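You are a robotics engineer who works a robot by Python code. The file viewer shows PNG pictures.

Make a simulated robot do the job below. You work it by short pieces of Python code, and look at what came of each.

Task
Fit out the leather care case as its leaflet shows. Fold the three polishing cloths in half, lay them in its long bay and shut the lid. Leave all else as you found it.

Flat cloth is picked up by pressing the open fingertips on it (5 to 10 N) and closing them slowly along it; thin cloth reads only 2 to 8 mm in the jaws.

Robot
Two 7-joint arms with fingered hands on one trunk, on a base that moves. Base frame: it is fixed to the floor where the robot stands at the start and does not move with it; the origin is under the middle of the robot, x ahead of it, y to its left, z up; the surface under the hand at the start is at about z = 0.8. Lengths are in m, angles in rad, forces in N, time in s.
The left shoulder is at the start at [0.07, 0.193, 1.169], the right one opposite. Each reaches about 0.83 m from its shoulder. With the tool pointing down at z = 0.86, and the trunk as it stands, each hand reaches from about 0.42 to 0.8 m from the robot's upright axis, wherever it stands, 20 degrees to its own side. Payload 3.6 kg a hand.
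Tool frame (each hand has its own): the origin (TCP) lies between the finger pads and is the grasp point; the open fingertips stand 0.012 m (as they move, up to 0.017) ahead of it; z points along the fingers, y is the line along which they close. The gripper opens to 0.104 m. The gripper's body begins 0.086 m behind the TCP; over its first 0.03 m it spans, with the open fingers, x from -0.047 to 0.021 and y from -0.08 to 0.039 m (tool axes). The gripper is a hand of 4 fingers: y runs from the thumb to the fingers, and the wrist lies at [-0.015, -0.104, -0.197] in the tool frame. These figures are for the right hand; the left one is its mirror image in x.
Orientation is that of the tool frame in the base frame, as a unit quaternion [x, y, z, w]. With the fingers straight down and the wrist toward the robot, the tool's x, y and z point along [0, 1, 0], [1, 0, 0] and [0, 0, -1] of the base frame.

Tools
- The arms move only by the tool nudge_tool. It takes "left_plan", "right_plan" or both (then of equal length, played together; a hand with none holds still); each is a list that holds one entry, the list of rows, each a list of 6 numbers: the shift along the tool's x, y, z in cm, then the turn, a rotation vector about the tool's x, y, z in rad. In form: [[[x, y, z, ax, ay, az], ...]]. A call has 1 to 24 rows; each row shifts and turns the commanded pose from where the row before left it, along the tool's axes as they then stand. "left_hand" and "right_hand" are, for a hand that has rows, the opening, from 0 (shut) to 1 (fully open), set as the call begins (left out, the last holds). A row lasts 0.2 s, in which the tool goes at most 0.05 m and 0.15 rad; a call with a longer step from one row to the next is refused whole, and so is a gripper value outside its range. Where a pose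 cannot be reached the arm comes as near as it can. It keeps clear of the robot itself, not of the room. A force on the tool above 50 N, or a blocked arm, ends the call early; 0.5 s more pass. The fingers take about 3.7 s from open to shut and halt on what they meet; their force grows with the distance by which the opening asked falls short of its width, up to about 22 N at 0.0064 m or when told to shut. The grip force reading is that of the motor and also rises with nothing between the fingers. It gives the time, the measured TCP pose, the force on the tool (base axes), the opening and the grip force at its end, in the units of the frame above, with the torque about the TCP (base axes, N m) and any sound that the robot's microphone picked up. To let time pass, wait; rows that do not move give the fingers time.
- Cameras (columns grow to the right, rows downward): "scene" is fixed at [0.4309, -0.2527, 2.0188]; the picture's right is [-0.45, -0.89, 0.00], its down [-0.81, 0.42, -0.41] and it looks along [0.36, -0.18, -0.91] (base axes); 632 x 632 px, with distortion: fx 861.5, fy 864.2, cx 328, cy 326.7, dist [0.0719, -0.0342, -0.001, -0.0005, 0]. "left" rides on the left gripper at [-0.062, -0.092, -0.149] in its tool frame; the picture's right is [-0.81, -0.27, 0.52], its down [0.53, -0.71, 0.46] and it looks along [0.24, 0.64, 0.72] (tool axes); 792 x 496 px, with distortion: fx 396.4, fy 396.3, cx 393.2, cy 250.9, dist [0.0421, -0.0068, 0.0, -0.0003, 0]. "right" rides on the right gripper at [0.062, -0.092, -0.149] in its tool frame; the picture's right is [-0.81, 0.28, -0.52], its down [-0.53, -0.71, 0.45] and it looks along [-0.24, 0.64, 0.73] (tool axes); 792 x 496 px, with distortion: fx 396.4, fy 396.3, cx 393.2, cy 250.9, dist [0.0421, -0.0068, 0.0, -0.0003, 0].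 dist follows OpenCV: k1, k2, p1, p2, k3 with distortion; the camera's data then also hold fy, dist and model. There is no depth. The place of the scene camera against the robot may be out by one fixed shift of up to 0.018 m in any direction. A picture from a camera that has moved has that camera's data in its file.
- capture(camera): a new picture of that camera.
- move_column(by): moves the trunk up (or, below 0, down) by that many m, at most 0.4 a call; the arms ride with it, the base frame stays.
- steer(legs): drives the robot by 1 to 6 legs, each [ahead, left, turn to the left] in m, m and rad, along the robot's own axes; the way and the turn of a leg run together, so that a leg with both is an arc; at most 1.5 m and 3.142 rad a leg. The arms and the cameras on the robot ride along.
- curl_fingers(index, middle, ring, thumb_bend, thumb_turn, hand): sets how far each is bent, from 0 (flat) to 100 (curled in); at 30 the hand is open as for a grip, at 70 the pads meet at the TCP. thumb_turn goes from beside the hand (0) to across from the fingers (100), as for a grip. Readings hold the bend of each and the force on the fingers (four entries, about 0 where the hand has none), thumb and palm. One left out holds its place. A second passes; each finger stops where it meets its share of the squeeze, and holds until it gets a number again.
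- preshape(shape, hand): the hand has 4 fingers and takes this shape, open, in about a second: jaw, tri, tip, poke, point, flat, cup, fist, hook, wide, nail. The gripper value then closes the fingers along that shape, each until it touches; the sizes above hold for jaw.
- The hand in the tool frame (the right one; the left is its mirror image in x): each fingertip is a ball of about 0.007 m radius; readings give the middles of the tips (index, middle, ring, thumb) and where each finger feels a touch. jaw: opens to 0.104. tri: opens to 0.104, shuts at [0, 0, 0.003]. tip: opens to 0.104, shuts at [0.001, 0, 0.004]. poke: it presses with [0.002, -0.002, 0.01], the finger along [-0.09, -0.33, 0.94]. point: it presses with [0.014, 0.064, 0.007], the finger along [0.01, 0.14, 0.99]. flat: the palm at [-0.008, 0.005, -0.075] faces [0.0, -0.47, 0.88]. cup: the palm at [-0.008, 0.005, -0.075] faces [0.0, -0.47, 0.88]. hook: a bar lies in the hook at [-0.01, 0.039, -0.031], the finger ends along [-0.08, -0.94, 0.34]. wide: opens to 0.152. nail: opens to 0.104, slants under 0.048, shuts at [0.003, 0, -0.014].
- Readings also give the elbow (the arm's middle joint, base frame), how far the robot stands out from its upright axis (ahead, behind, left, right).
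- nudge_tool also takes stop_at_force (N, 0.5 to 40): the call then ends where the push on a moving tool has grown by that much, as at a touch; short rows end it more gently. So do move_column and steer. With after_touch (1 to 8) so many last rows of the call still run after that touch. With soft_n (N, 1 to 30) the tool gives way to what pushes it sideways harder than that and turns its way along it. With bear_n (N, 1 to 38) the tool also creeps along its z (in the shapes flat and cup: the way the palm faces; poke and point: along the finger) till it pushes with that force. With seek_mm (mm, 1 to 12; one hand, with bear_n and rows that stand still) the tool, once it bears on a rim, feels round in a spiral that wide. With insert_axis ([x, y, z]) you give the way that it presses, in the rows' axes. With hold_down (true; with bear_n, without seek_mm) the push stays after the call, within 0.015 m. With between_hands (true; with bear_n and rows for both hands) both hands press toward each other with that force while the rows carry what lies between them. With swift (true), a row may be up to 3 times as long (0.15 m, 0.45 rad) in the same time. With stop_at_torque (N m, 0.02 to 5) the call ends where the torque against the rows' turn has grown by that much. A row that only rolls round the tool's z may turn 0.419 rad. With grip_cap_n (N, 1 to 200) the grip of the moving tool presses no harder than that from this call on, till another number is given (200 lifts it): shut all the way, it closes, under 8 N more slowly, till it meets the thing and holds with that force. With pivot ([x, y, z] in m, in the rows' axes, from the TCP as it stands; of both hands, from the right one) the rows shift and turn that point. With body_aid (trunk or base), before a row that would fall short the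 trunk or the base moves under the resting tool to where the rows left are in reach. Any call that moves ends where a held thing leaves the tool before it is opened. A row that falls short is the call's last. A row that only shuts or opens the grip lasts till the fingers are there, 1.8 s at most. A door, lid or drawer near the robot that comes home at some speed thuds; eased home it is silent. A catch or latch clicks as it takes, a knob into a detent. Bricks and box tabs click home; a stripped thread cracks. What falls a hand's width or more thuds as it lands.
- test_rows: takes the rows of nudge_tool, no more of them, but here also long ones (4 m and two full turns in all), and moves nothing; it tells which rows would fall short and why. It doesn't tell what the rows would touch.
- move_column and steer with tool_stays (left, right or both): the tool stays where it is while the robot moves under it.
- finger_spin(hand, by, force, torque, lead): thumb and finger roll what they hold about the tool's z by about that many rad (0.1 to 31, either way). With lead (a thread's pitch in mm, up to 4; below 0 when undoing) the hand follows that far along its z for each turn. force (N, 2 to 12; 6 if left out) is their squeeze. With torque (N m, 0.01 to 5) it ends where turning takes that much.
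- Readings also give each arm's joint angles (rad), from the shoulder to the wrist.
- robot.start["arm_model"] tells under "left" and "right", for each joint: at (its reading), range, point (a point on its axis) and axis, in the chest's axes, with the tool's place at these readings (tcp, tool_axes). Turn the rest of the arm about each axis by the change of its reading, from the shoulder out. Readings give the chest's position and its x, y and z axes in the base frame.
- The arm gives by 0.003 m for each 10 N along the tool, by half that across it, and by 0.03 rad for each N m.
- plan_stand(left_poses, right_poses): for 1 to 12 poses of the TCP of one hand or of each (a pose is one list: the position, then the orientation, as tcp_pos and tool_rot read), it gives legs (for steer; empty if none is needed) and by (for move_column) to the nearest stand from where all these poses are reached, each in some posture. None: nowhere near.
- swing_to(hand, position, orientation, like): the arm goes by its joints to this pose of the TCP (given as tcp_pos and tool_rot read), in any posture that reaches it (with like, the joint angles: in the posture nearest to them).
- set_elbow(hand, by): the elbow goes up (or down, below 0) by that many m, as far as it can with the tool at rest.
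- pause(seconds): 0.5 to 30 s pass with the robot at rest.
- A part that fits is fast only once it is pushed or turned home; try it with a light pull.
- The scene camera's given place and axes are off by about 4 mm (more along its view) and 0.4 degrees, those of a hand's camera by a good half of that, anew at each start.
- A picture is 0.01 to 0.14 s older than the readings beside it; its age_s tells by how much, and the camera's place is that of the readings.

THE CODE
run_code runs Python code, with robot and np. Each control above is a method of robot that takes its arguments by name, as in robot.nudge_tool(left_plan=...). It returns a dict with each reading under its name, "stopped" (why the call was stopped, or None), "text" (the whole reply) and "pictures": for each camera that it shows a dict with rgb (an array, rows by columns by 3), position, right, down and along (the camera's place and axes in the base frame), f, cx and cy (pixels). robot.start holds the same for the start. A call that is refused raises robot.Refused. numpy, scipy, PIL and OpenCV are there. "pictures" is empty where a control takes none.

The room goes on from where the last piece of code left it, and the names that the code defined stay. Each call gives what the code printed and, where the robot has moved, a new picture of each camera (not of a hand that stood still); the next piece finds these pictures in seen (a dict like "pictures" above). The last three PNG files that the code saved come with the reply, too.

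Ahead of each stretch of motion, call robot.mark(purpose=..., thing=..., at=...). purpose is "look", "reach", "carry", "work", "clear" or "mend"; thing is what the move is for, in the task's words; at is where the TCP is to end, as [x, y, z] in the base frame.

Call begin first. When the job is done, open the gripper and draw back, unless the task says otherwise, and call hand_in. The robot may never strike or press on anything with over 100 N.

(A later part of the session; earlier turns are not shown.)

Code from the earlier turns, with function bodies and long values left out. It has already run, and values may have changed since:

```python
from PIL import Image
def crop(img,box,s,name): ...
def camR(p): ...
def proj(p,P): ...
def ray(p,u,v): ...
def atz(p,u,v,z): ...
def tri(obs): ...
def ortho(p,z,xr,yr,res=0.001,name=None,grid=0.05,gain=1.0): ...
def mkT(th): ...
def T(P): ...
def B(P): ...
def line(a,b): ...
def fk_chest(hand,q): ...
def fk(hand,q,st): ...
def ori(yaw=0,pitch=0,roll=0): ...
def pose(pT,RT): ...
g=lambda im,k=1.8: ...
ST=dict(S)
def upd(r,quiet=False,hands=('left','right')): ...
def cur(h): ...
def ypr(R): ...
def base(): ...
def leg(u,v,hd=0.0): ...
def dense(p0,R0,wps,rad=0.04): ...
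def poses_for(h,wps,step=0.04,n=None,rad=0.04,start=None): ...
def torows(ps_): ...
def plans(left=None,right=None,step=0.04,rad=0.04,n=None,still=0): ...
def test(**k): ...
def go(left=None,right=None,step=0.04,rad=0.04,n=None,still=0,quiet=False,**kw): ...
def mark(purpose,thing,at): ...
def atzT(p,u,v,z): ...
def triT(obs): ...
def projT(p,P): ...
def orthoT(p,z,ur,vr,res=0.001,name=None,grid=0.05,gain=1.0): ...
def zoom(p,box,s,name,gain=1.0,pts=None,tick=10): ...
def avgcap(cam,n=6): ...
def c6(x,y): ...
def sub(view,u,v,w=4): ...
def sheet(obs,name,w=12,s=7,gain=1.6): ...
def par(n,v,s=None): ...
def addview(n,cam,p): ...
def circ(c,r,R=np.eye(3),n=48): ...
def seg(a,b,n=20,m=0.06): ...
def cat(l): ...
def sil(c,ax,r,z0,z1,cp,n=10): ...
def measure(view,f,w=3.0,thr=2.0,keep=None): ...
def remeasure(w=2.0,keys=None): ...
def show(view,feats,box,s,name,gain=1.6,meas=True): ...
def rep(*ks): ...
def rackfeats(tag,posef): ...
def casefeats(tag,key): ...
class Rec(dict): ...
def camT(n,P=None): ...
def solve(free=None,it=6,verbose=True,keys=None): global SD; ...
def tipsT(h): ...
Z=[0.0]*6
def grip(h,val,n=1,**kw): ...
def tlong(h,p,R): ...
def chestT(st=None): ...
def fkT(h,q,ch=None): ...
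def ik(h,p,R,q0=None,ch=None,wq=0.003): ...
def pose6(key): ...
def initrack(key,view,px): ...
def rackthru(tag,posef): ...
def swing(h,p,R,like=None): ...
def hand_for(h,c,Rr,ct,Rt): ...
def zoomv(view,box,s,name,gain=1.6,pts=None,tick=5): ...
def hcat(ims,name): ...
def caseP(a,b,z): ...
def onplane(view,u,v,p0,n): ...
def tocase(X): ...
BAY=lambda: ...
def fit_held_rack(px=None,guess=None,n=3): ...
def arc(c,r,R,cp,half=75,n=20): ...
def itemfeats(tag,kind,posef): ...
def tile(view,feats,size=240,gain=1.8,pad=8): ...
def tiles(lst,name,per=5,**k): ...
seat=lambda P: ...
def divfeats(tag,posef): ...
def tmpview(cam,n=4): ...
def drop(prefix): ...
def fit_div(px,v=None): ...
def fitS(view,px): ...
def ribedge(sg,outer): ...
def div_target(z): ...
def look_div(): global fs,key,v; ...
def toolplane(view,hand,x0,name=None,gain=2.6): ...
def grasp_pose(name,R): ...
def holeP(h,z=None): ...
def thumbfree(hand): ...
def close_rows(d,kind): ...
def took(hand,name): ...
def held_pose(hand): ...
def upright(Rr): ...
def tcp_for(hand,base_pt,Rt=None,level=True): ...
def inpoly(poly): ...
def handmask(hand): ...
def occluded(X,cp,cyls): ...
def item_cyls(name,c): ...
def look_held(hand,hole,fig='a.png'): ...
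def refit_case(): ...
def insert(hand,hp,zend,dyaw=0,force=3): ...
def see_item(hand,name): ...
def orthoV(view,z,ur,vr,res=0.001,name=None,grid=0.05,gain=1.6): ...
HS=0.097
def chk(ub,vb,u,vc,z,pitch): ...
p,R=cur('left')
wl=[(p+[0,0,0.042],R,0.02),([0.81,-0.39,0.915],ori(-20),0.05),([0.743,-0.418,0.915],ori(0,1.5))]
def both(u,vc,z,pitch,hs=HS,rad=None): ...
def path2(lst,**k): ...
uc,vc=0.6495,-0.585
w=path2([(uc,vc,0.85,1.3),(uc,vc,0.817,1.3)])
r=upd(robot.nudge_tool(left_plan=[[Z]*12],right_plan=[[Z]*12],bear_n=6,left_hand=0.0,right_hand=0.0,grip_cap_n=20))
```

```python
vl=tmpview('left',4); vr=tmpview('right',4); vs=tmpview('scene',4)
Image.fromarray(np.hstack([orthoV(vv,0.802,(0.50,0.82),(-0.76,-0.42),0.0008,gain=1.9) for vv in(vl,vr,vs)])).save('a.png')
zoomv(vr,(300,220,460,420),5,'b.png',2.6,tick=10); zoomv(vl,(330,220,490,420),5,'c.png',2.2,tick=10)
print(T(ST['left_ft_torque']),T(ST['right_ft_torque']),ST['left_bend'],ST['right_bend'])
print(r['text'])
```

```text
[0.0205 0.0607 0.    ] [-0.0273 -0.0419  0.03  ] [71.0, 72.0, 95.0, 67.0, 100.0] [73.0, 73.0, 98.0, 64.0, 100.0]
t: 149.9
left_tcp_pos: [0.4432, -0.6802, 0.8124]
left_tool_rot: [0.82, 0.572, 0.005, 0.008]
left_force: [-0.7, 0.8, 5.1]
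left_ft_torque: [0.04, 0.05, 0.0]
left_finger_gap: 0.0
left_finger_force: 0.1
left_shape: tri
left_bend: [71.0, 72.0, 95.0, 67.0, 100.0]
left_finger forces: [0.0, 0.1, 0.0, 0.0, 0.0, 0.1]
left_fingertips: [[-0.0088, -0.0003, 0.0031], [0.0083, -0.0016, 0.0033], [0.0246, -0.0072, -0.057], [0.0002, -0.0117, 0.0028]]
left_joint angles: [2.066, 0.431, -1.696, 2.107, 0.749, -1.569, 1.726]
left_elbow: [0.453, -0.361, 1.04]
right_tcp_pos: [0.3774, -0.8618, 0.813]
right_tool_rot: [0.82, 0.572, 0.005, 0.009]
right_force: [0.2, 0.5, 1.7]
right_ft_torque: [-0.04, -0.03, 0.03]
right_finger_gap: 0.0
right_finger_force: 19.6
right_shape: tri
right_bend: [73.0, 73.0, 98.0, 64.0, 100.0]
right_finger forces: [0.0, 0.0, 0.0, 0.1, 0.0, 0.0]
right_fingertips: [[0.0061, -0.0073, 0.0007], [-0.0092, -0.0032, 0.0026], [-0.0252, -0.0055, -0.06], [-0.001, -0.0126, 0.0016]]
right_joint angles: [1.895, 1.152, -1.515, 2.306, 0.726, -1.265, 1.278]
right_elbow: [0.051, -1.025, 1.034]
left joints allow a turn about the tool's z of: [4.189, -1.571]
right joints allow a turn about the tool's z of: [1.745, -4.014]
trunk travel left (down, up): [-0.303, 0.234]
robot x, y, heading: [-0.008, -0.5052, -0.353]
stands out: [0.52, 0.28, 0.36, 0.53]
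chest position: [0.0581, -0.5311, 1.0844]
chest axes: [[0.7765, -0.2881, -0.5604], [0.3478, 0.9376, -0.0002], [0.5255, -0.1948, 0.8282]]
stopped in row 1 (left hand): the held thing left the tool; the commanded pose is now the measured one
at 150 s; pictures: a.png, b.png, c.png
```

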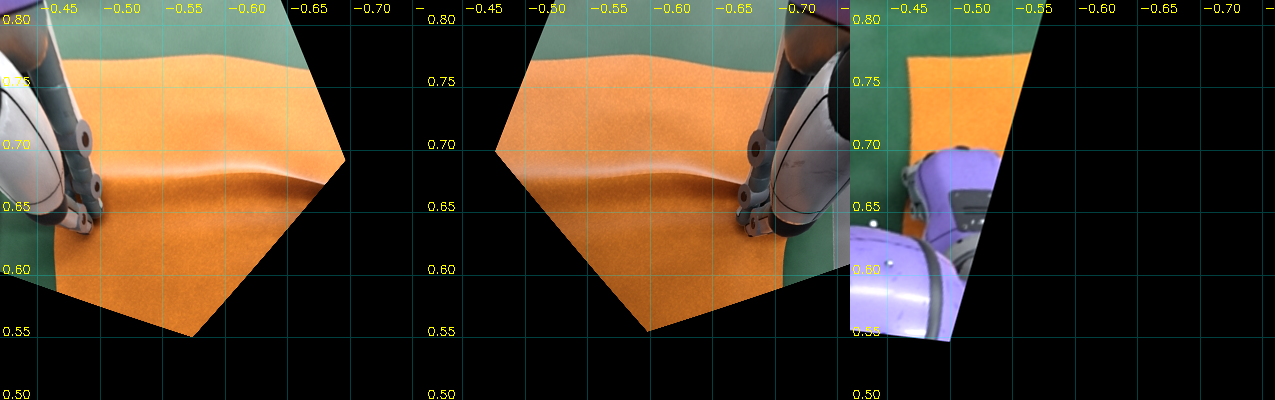

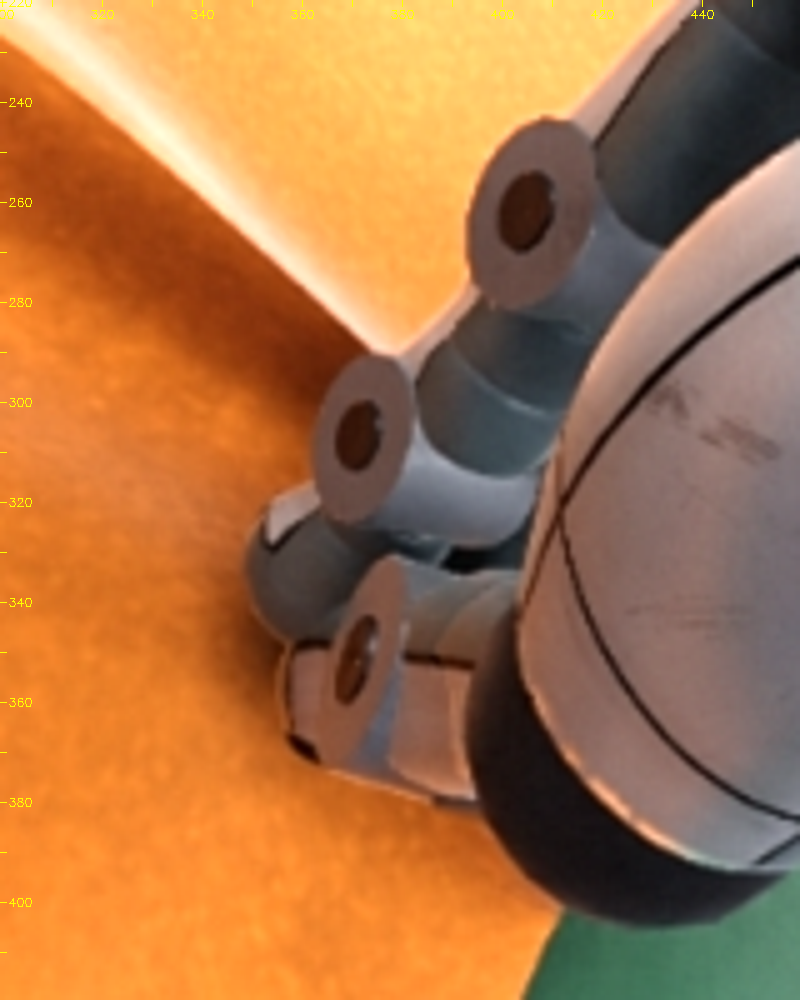

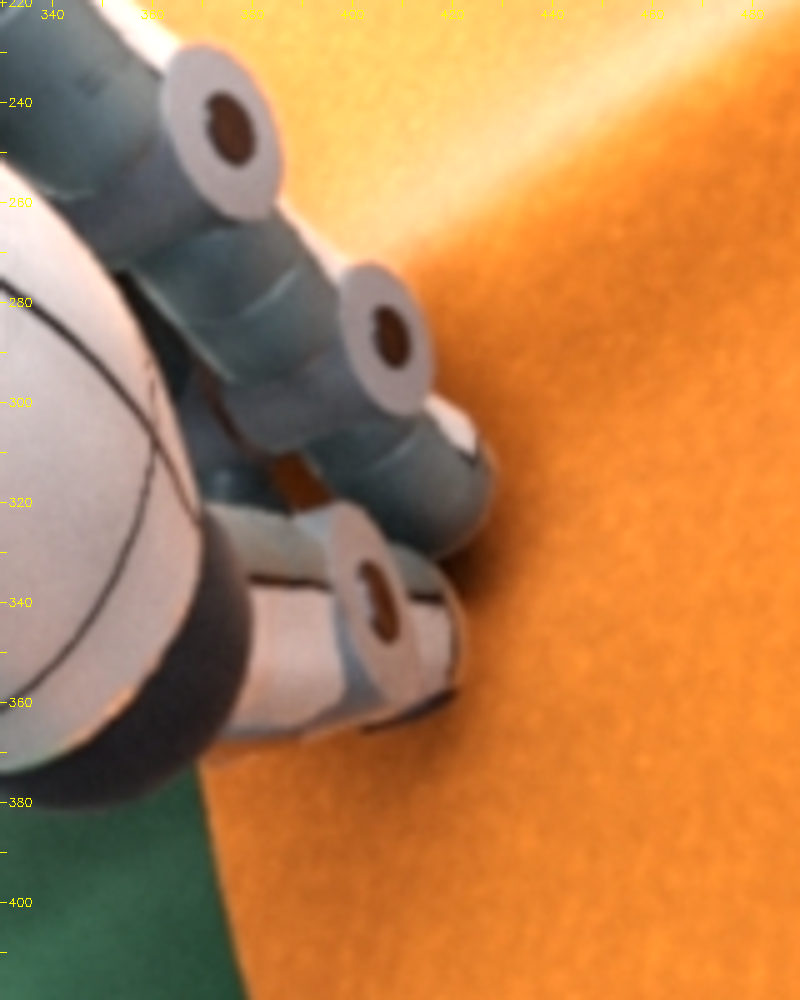

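```python
mark('mend','orange cloth',[uc,vc+HS,0.82])
r=upd(robot.nudge_tool(left_plan=[[Z]*9],right_plan=[[Z]*9],bear_n=4,left_hand=0.45,right_hand=0.45))
print(T(ST['left_ft_torque']),T(ST['right_ft_torque']))
r=go(**path2([(uc,vc,0.823,-0.3)]),n=2)
for h in('left','right'): r=upd(robot.preshape(shape='jaw',hand=h),quiet=True)
print(ST['left_fingertips'],ST['right_fingertips'])
vl=tmpview('left',3); vr=tmpview('right',3); vs=tmpview('scene',3)
Image.fromarray(np.hstack([orthoV(vv,0.802,(0.50,0.82),(-0.76,-0.42),0.0008,gain=1.9) for vv in(vl,vr,vs)])).save('a.png')
```

```text
t 154.0 stopped: None
left T [ 0.6505 -0.4879  0.8127] ypr [-0.2  1.1 -0.1] F [ 2.4 -0.2  3.5] gap 0.0486 grip 0.1
right T [ 0.6498 -0.681   0.8127] ypr [-0.2  1.2 -0.1] F [ 1.4 -0.6  2.4] gap 0.0348 grip 0.1
["left joints allow a turn about the tool's z of: [4.189, -1.571]", "right joints allow a turn about the tool's z of: [1.745, -4.014]"]
[0.0196 0.0923 0.    ] [ 0.0077 -0.0504  0.03  ]
t 154.9 stopped: None
left T [ 0.6485 -0.4876  0.8209] ypr [-0.2 -0.3  0.1] F [ 0.1 -0.1 -0.2] gap 0.0478 grip 0.1
right T [ 0.6496 -0.6821  0.8213] ypr [ 0.3 -0.3  0.1] F [ 0.  -0.6 -0.2] gap 0.0451 grip 0.0
["left joints allow a turn about the tool's z of: [4.189, -1.571]", "right joints allow a turn about the tool's z of: [1.745, -4.014]"]
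[[-0.0058, 0.0584, 0.0036], [0.0113, 0.0582, 0.0043], [0.0275, 0.0593, 0.0], [-0.0003, -0.0589, 0.0023]] [[0.0058, 0.0567, 0.003], [-0.0109, 0.0574, 0.0037], [-0.0268, 0.05, 0.002], [0.0001, -0.0584, 0.0014]]
at 161 s; pictures: scene, right, left, a.png
```

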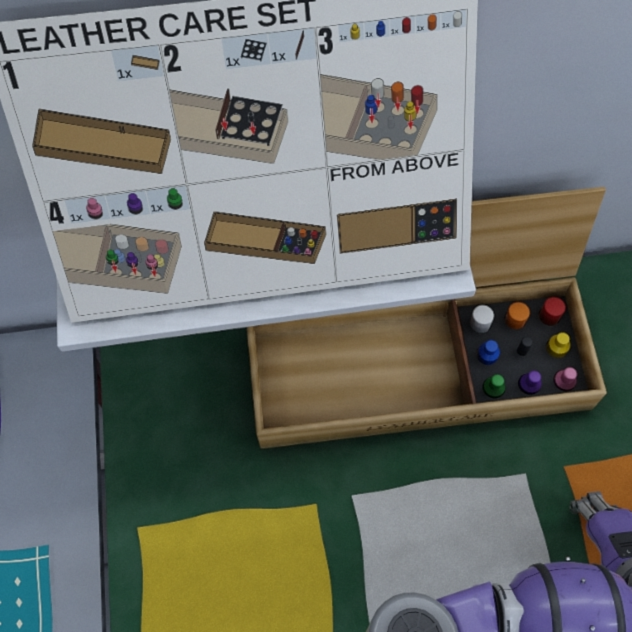

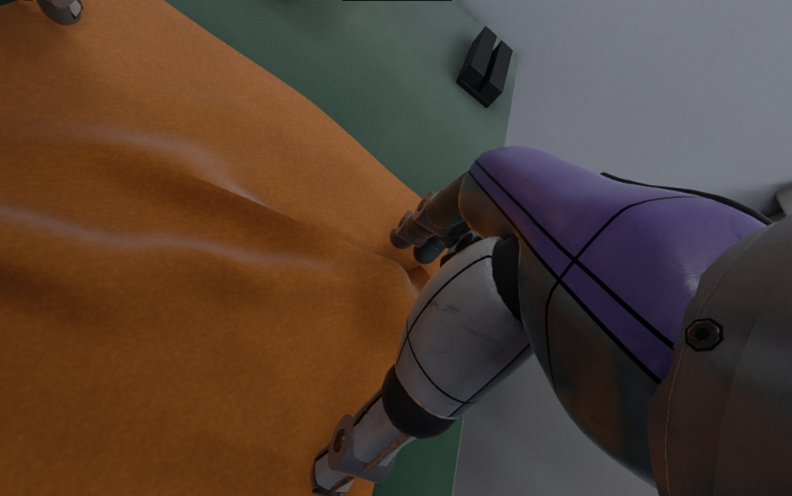

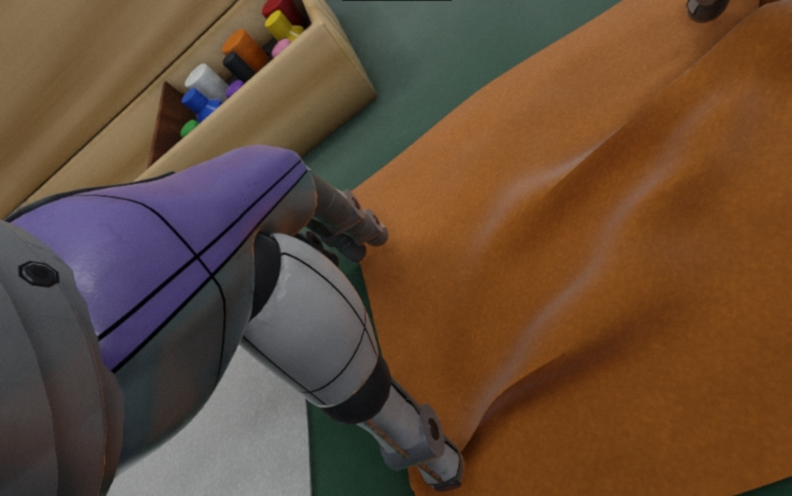

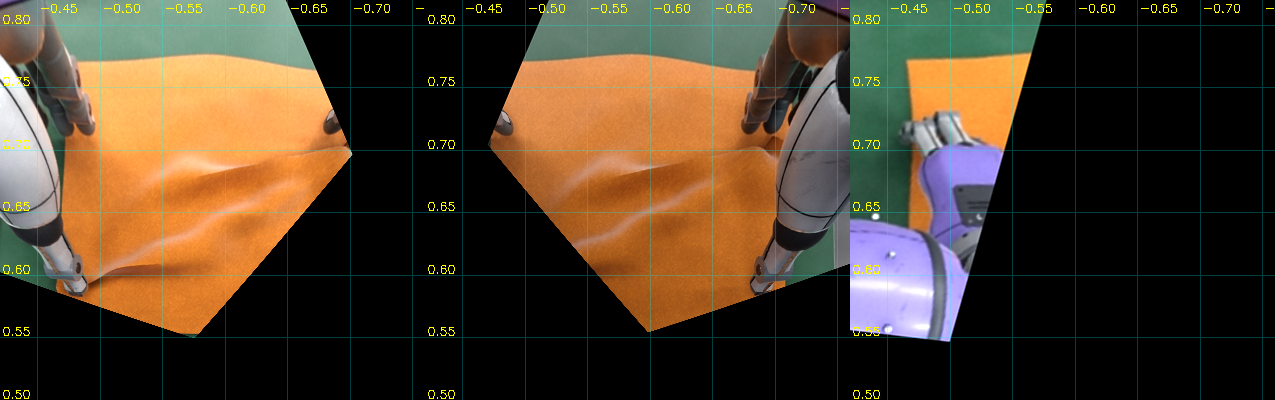

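```python
vc=-0.587
w1=path2([(0.630,vc,0.826,4),(0.627,vc,0.8175,4)]); w2=path2([(0.630,vc,0.826,4),(0.627,vc,0.8175,4),(0.588,vc,0.815,4)])
if test(**w2,step=0.02):
    r=go(**w1,n=4,rad=0.005)
    pl_=plans(**path2([(0.589,vc,0.8175,4)]),n=8)
    for k_ in pl_: pl_[k_]=[[Z]*3+pl_[k_][0]]
    r=upd(robot.nudge_tool(**pl_,bear_n=4)); print(T(ST['left_ft_torque']),T(ST['right_ft_torque']))
    vl=tmpview('left',3); vr=tmpview('right',3); vs=tmpview('scene',3)
    Image.fromarray(np.hstack([orthoV(vv,0.802,(0.47,0.82),(-0.76,-0.42),0.0008,gain=1.9) for vv in(vl,vr,vs)])).save('a.png')
```

```text
6 rows: right hand would fall short: row 5, 6 (row 5: joint 4 at its end (1 is at the shoulder); short by 0.008 m and 0.0 rad; the last pose is in reach with the trunk moved by 0.05 m; with body_aid the robot looks for a place from which the rows are in reach)
left fingertips at the last pose, as now bent (base frame): [[0.437, -0.687, 0.816], [0.444, -0.672, 0.815], [0.45, -0.655, 0.819], [0.33, -0.642, 0.809]]
right fingertips at the last pose, as now bent (base frame): [[0.375, -0.858, 0.816], [0.37, -0.874, 0.815], [0.364, -0.889, 0.819], [0.263, -0.823, 0.81]]
at 163 s; pictures: scene
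```

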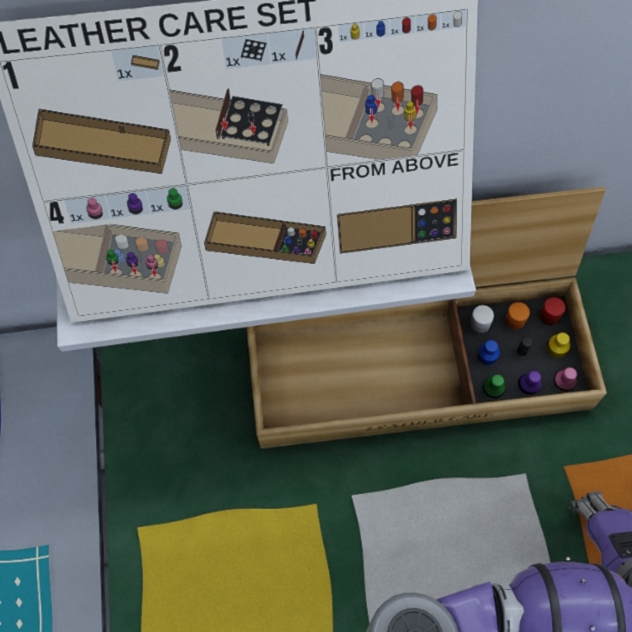

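```python
def thumb_pose(u,v,dz,yaw,pitch):
    R=ori(yaw,pitch); return (np.array([u,v,0.802+0.0072+dz])-R@np.array([0,-0.059,0.002]),R)
def stroke(lst): return dict(left=[thumb_pose(u,vc+HS,dz,0,3.5) for u,dz in lst],right=[thumb_pose(u,vc-HS+0.004,dz,20,3.5) for u,dz in lst])
if test(**stroke([(0.572,0.01),(0.568,0.002),(0.530,0.0)]),step=0.02):
    r=go(**stroke([(0.572,0.010),(0.568,0.002)]),n=5,rad=0.004)
    pl_=plans(**stroke([(0.530,0.002)]),n=8)
    for k_ in pl_: pl_[k_]=[[Z]*3+pl_[k_][0]]
    r=upd(robot.nudge_tool(**pl_,bear_n=4)); print(T(ST['left_ft_torque']),T(ST['right_ft_torque']))
    vl=tmpview('left',3); vr=tmpview('right',3); vs=tmpview('scene',3)
    Image.fromarray(np.hstack([orthoV(vv,0.802,(0.47,0.82),(-0.76,-0.42),0.0008,gain=1.9) for vv in(vl,vr,vs)])).save('a.png')
```

```text
10 rows: every row is in reach
t 166.5 stopped: None
left T [ 0.6268 -0.4898  0.8173] ypr [0.3 3.4 0.1] F [0.1 0.3 0.1] gap 0.0991 grip 0.0
right T [ 0.623  -0.6601  0.8173] ypr [19.9  3.3 -0.1] F [-0.2 -0.6 -0.3] gap 0.0975 grip 0.0
["left joints allow a turn about the tool's z of: [4.363, -1.222]", "right joints allow a turn about the tool's z of: [1.92, -3.84]"]
t 169.4 stopped: None
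left T [ 0.5899 -0.4903  0.8126] ypr [-0.   3.4 -0.1] F [3.2 0.4 6.5] gap 0.098 grip 0.1
right T [ 0.5857 -0.6596  0.812 ] ypr [20.1  3.3 -0.1] F [ 2.  -1.5  6.9] gap 0.0934 grip 0.0
["left joints allow a turn about the tool's z of: [1.396, -1.047]", "right joints allow a turn about the tool's z of: [0.0, -4.014]"]
[-0.0163  0.3665 -0.03  ] [-0.0915  0.3392  0.14  ]
at 173 s; pictures: scene, right, left, a.png
```

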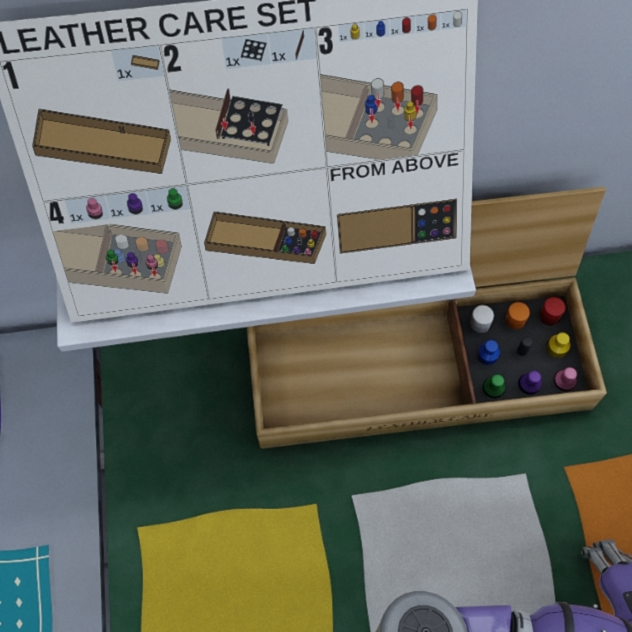

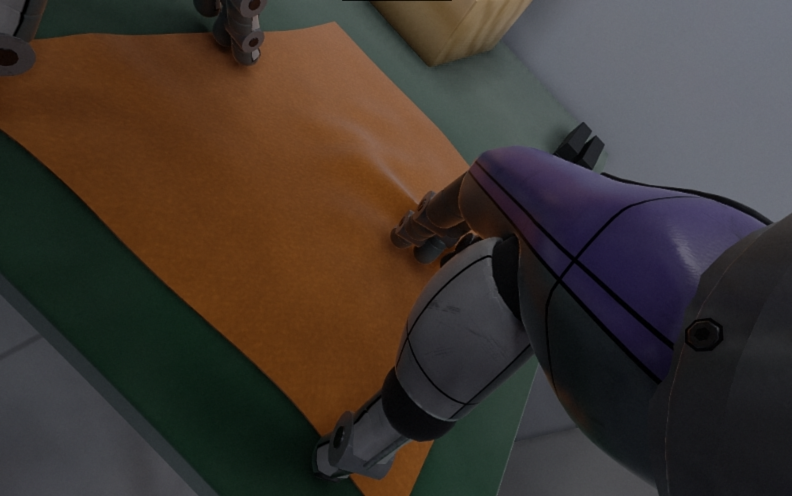

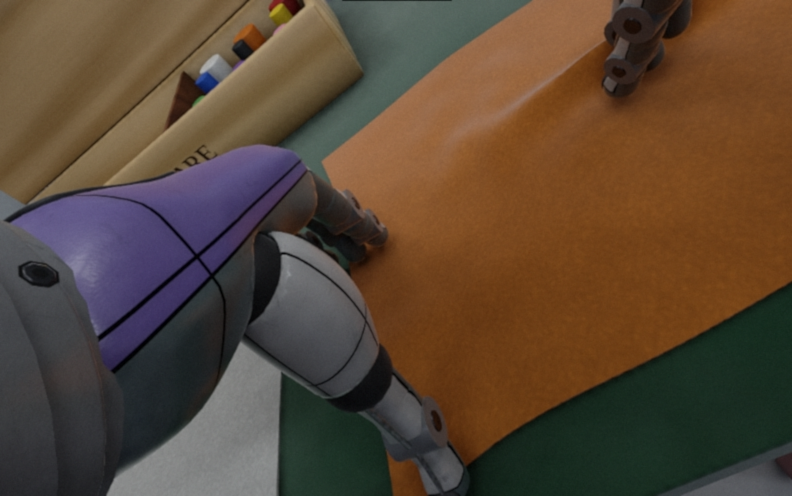

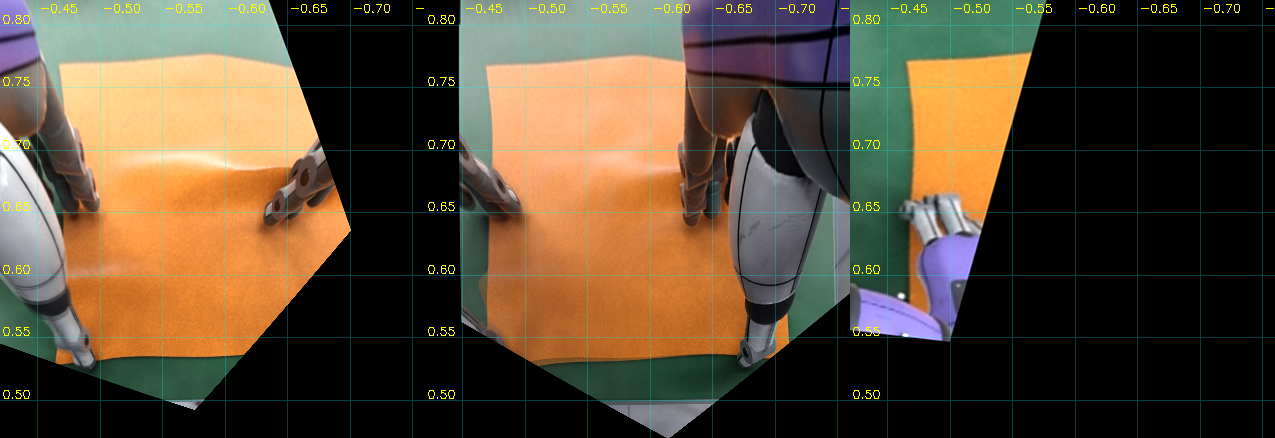

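```python
def finger_pose(u,v,dz,pitch,y):
    R=ori(0,pitch); return (np.array([u,v,0.802+0.0065+dz])-R@np.array([0,y,0.004]),R)
pl0,Rl0=cur('left'); pr0,Rr0=cur('right')
wl=[(pl0+[0.003,0,0.02],Rl0,0.01),([0.647,vc+HS-0.002,0.83],ori(0,0.2))]
wr=[(pr0+[0.003,0,0.028],Rr0,0.012),finger_pose(0.738,-0.677,0.02,-7,0.0355)+(0.01,),finger_pose(0.742,-0.677,0.002,-7,0.0355)]
if test(left=wl,right=wr,step=0.025):
    r=go(left=wl,right=wr,step=0.025,left_hand=0.55,right_hand=0.55)
    pl_=plans(right=[finger_pose(0.770,-0.677,0.002,-7,0.0355)],n=7); pl_['right_plan']=[[Z]*3+pl_['right_plan'][0]]
    r=upd(robot.nudge_tool(**pl_,bear_n=3),hands=['right']); print(T(ST['right_ft_torque']),ST['right_fingertips'])
    vl=tmpview('left',3); vr=tmpview('right',3)
    Image.fromarray(np.hstack([orthoV(vv,0.802,(0.47,0.82),(-0.76,-0.42),0.0006,gain=1.9) for vv in(vl,vr)])).save('a.png')
```

```text
9 rows: every row is in reach
t 177.8 stopped: None
left T [ 0.6466 -0.4917  0.8284] ypr [ 0.1  0.6 -0.1] F [ 0.   0.2 -0.3] gap 0.0586 grip 0.1
right T [ 0.7074 -0.6776  0.8168] ypr [-0.1 -6.8  0.3] F [ 0.4 -0.3  1.7] gap 0.0575 grip 0.1
["left joints allow a turn about the tool's z of: [4.189, -1.047]", "right joints allow a turn about the tool's z of: [2.618, -3.316]"]
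t 180.2 stopped: None
right T [ 0.733  -0.6768  0.8164] ypr [-0.1 -6.7 -0.2] F [-3.5 -0.4  5.6] gap 0.0575 grip 0.1
["right joints allow a turn about the tool's z of: [2.618, -2.269]"]
[ 0.0641 -0.1469  0.03  ] [[0.0061, 0.0358, 0.0035], [-0.0105, 0.0357, 0.0044], [-0.0271, 0.0361, 0.0], [-0.0004, -0.0368, 0.0026]]
at 180 s; pictures: scene, right, left, a.png
```

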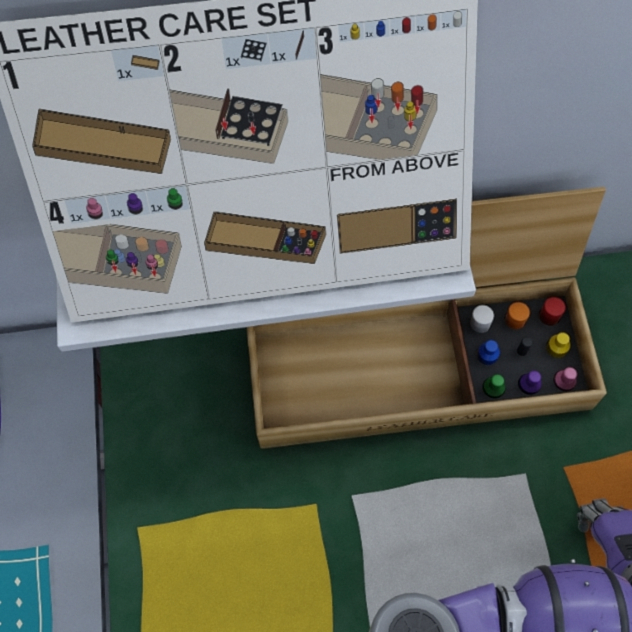

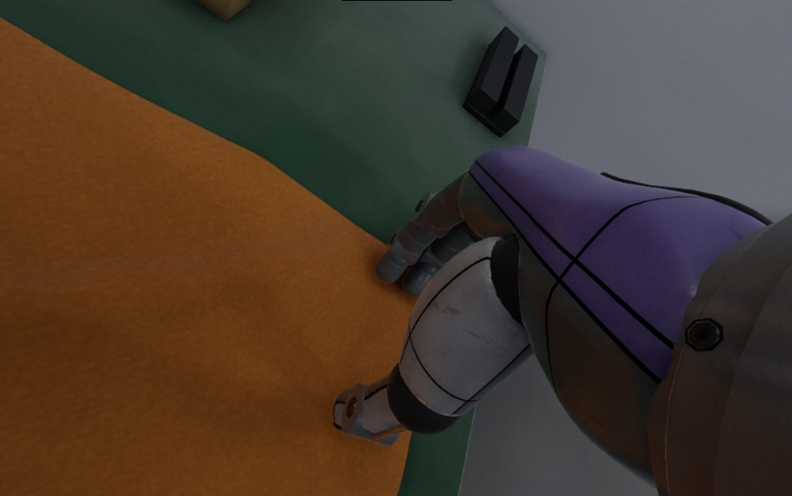

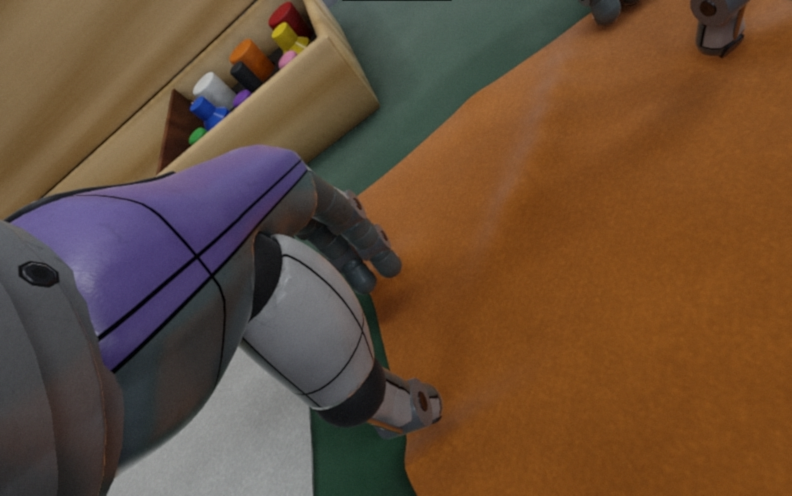

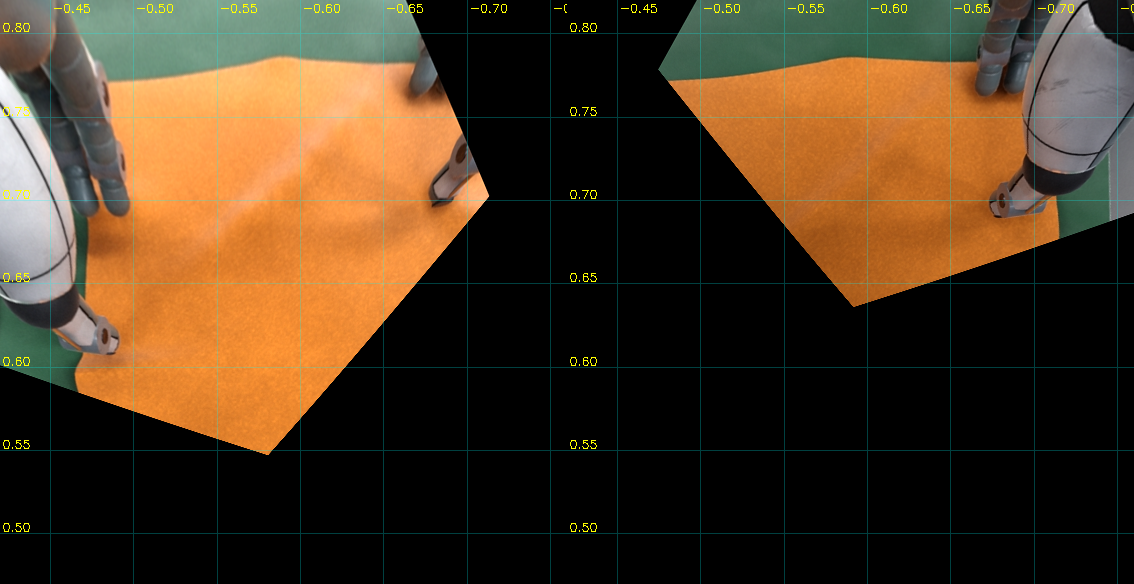

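```python
def share(h):
    F=T(ST[h+'_force']); M=T(ST[h+'_ft_torque']); return round(-(M[1]+0.0*F[0])/max(F[2],0.5),4)
pr0,Rr0=cur('right'); PL=np.array([0.648,-0.497,0.8165]); PR=np.array([0.6585,-0.689,0.8165]); R3=ori(0,0.3)
wr=[(pr0+[0,0,0.018],Rr0,0.008),(PR+[0.004,0,0.016],R3,0.008),(PR,R3)]; wl=[(PL,R3)]
mark('reach','orange cloth',PR)
r=go(left=wl,right=wr,step=0.022,quiet=True)
r=upd(robot.nudge_tool(left_plan=[[Z]*5],right_plan=[[Z]*5],bear_n=7)); print('centre of pressure ahead of TCP',share('left'),share('right'),T(ST['left_ft_torque']),T(ST['right_ft_torque']),ST['left_fingertips'],ST['right_fingertips'])
```

```text
t 183.7 stopped: None
left T [ 0.6486 -0.4983  0.8123] ypr [ 0.   0.2 -0.1] F [ 0.1 -0.4  7.6] gap 0.0578 grip 0.0
right T [ 0.6606 -0.6891  0.8122] ypr [ 0.   0.4 -0. ] F [ 0.7 -1.2  7. ] gap 0.0491 grip 1.1
["left joints allow a turn about the tool's z of: [4.189, -1.571]", "right joints allow a turn about the tool's z of: [1.92, -3.84]"]
centre of pressure ahead of TCP -0.018 0.0045 [ 0.0247  0.1367 -0.04  ] [ 0.0009 -0.0316  0.02  ] [[-0.0061, 0.0355, 0.0038], [0.0121, 0.0359, 0.0029], [0.0273, 0.0362, 0.0011], [0.0007, -0.037, 0.0033]] [[0.0055, 0.0292, 0.0043], [-0.0106, 0.0341, 0.0036], [-0.0269, 0.0267, -0.0001], [0.0003, -0.0317, 0.003]]
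at 184 s; pictures: scene, right, left
```

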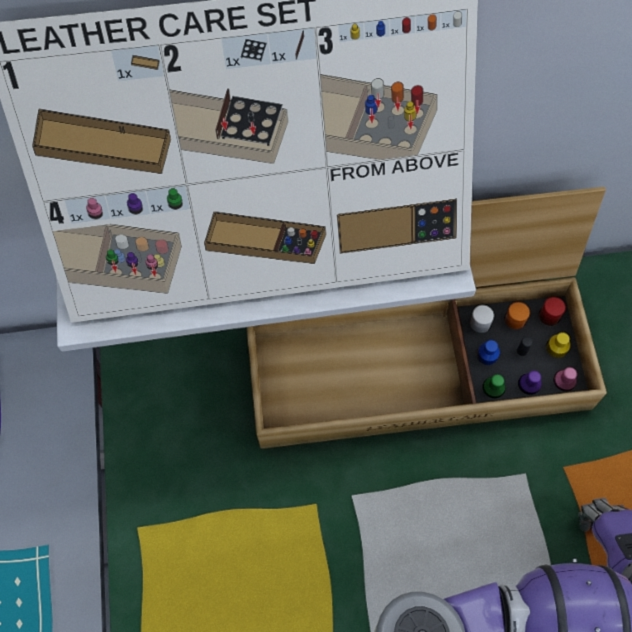

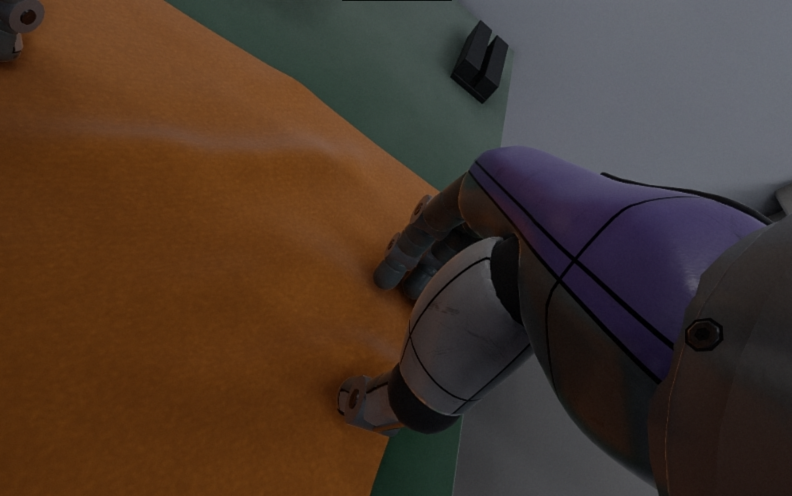

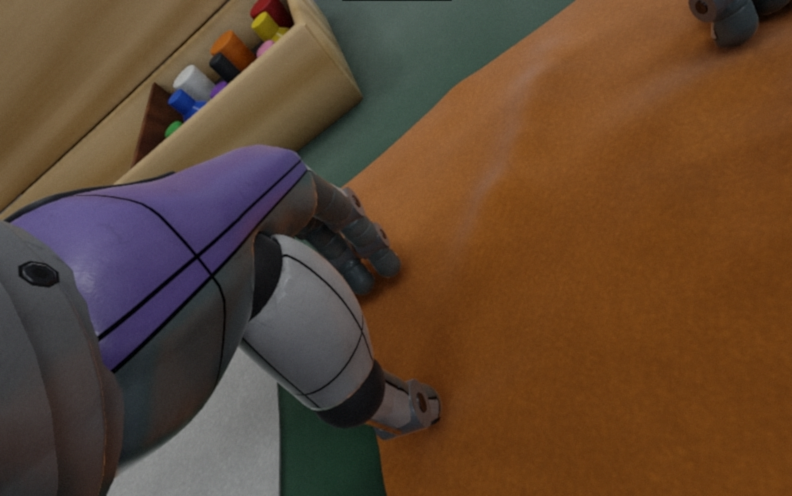

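```python
mark('work','orange cloth',PR)
p,R=cur('left'); row=torows([(p,R),(p,ori(0,-0.2))])[0]
r=upd(robot.nudge_tool(left_plan=[[row]+[Z]*13],right_plan=[[Z]*14],bear_n=7,left_hand=0.0,right_hand=0.0,grip_cap_n=14)); print(ST['left_finger forces'],ST['right_finger forces'],ST['left_fingertips'],ST['right_fingertips'],share('left'),share('right'))
```

```text
t 187.0 stopped: None
left T [ 0.6505 -0.4989  0.8125] ypr [-0.1  0.6  0. ] F [ 3.4 -2.2  9.5] gap 0.0067 grip 13.9
right T [ 0.6624 -0.689   0.8128] ypr [0.  0.7 0. ] F [ 4.1 -0.2  8.7] gap 0.0076 grip 14.1
["left joints allow a turn about the tool's z of: [4.189, -1.571]", "right joints allow a turn about the tool's z of: [1.92, -3.84]"]
[0.0, 0.0, 0.0, 0.0, 0.1, 0.0] [0.0, 0.0, 0.1, 0.0, 0.0, 0.0] [[-0.0063, 0.0046, 0.0032], [0.0104, 0.0063, 0.0018], [0.0282, 0.0027, 0.0011], [-0.0007, -0.0084, 0.0]] [[0.0068, 0.0102, 0.0041], [-0.0114, 0.0128, 0.0041], [-0.0269, 0.0056, 0.001], [0.0017, -0.0031, -0.0003]] 0.0025 0.0076
at 187 s; pictures: scene, right, left
```

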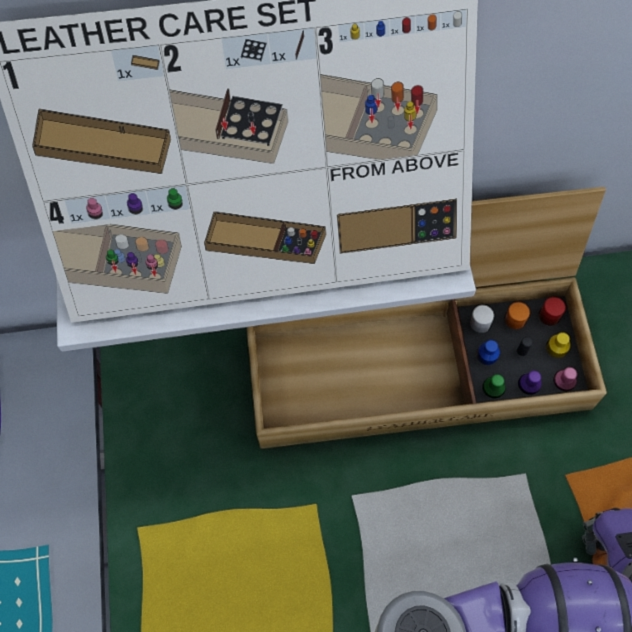

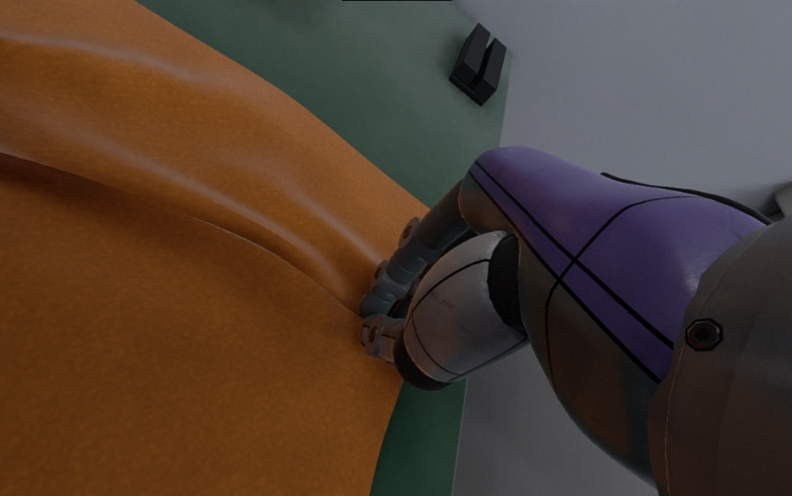

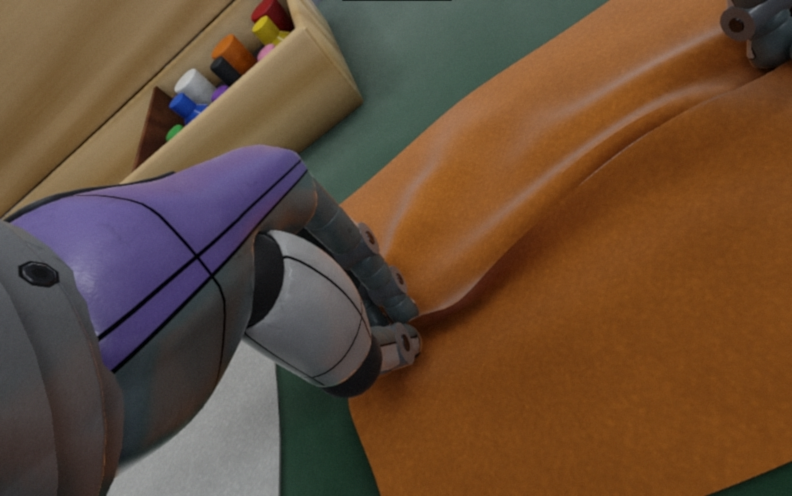

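```python
pl0,_=cur('left'); pr0,_=cur('right'); vc=(pl0[1]+pr0[1])/2; hs=(pl0[1]-pr0[1])/2; print(vc,hs)
w=dict(left=[(pl0+[0,0,0.03],ori(0,0.5),0.01),([0.66,vc+hs,0.90],ori(0,2),0.03),([0.70,vc+hs,0.955],ori(0,8))],
       right=[(pr0+[0,0,0.03],ori(0,0.5),0.01),([0.66,vc-hs,0.90],ori(0,2),0.03),([0.70,vc-hs,0.955],ori(0,8))])
if test(**w,step=0.016):
    r=go(**w,step=0.016); print(ST['left_finger forces'],ST['right_finger forces'],ST['left_fingertips'],ST['right_fingertips'])
```

```text
-0.5939566963642622 0.09504126276425323
12 rows: every row is in reach
t 188.2 stopped: stopped in row 4 (right hand): the held thing left the tool; the commanded pose is now the measured one
left T [ 0.6516 -0.4977  0.8535] ypr [-0.1  0.2  0.3] F [-0.1  0.2 -0.1] gap 0.0005 grip 13.7
right T [ 0.6596 -0.6894  0.8527] ypr [-0.1 -0.   0. ] F [-0.1 -0.5 -0.3] gap 0.0 grip 5.6
["left joints allow a turn about the tool's z of: [4.189, -1.571]", "right joints allow a turn about the tool's z of: [1.92, -3.84]", 'stopped in row 4 (right hand): the held thing left the tool; the commanded pose is now the measured one']
[0.0, 0.0, 0.0, 0.0, 0.0, 0.1] [0.0, 0.1, 0.1, 0.1, 0.0, 0.0] [[-0.0052, 0.0026, 0.0039], [0.0112, 0.0019, 0.0017], [0.0279, 0.0009, -0.0004], [0.0012, -0.0043, -0.0002]] [[0.006, 0.0057, 0.0027], [-0.0111, 0.0034, 0.0045], [-0.0265, 0.0025, 0.0009], [-0.0022, -0.0062, 0.0028]]
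at 188 s; pictures: scene, right, left
```

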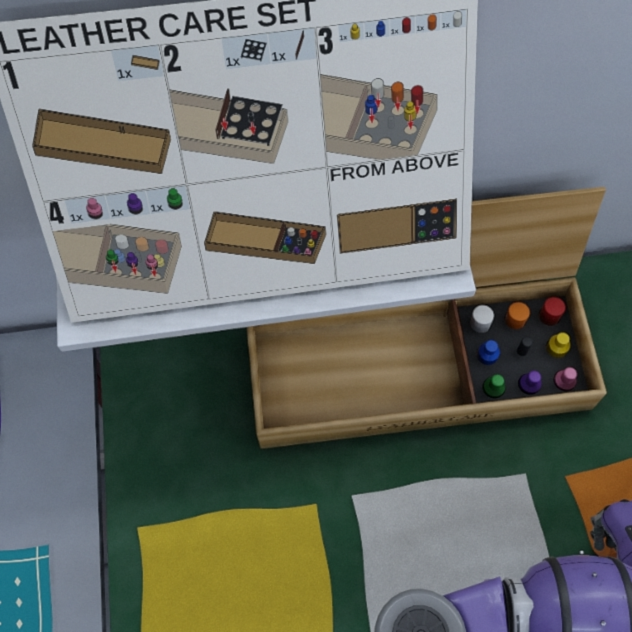

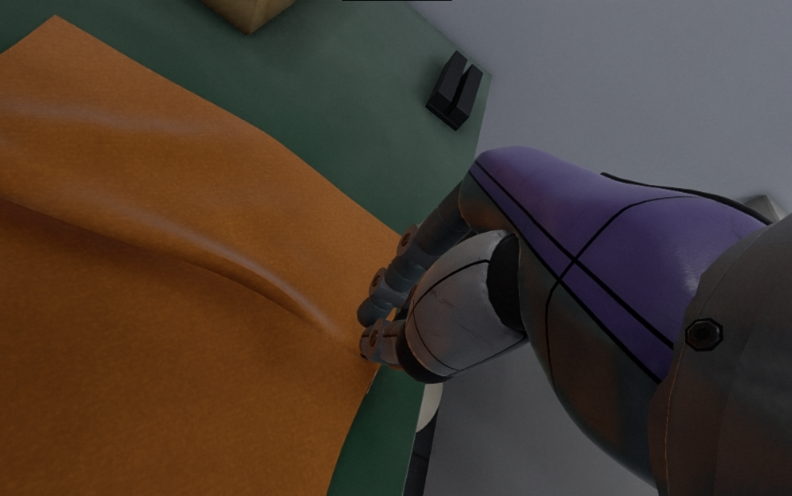

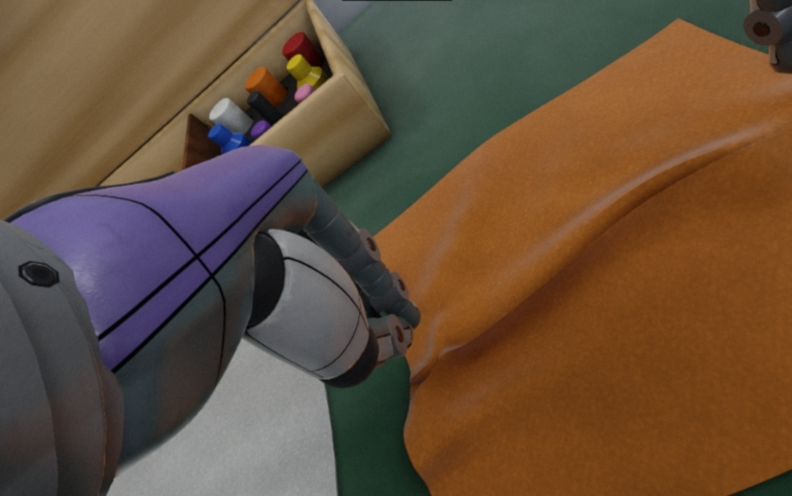

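```python
def clothmap(ur=(0.49,0.81),vr_=(-0.75,-0.43),z=0.802,res=0.0005,name='a.png',scene=False):
    global vl,vr,vs
    vl=tmpview('left',3); vr=tmpview('right',3); vv_=[vl,vr]
    if scene: vs=tmpview('scene',3); vv_.append(vs)
    Image.fromarray(np.hstack([orthoV(vv,z,ur,vr_,res,gain=2.0) for vv in vv_])).save(name)
clothmap()
zoomv(vl,(380,230,560,496),4,'b.png',2.0,tick=10); zoomv(vr,(230,230,420,440),4,'c.png',2.6,tick=10);
```

```text
at 188 s; pictures: a.png, b.png, c.png
```

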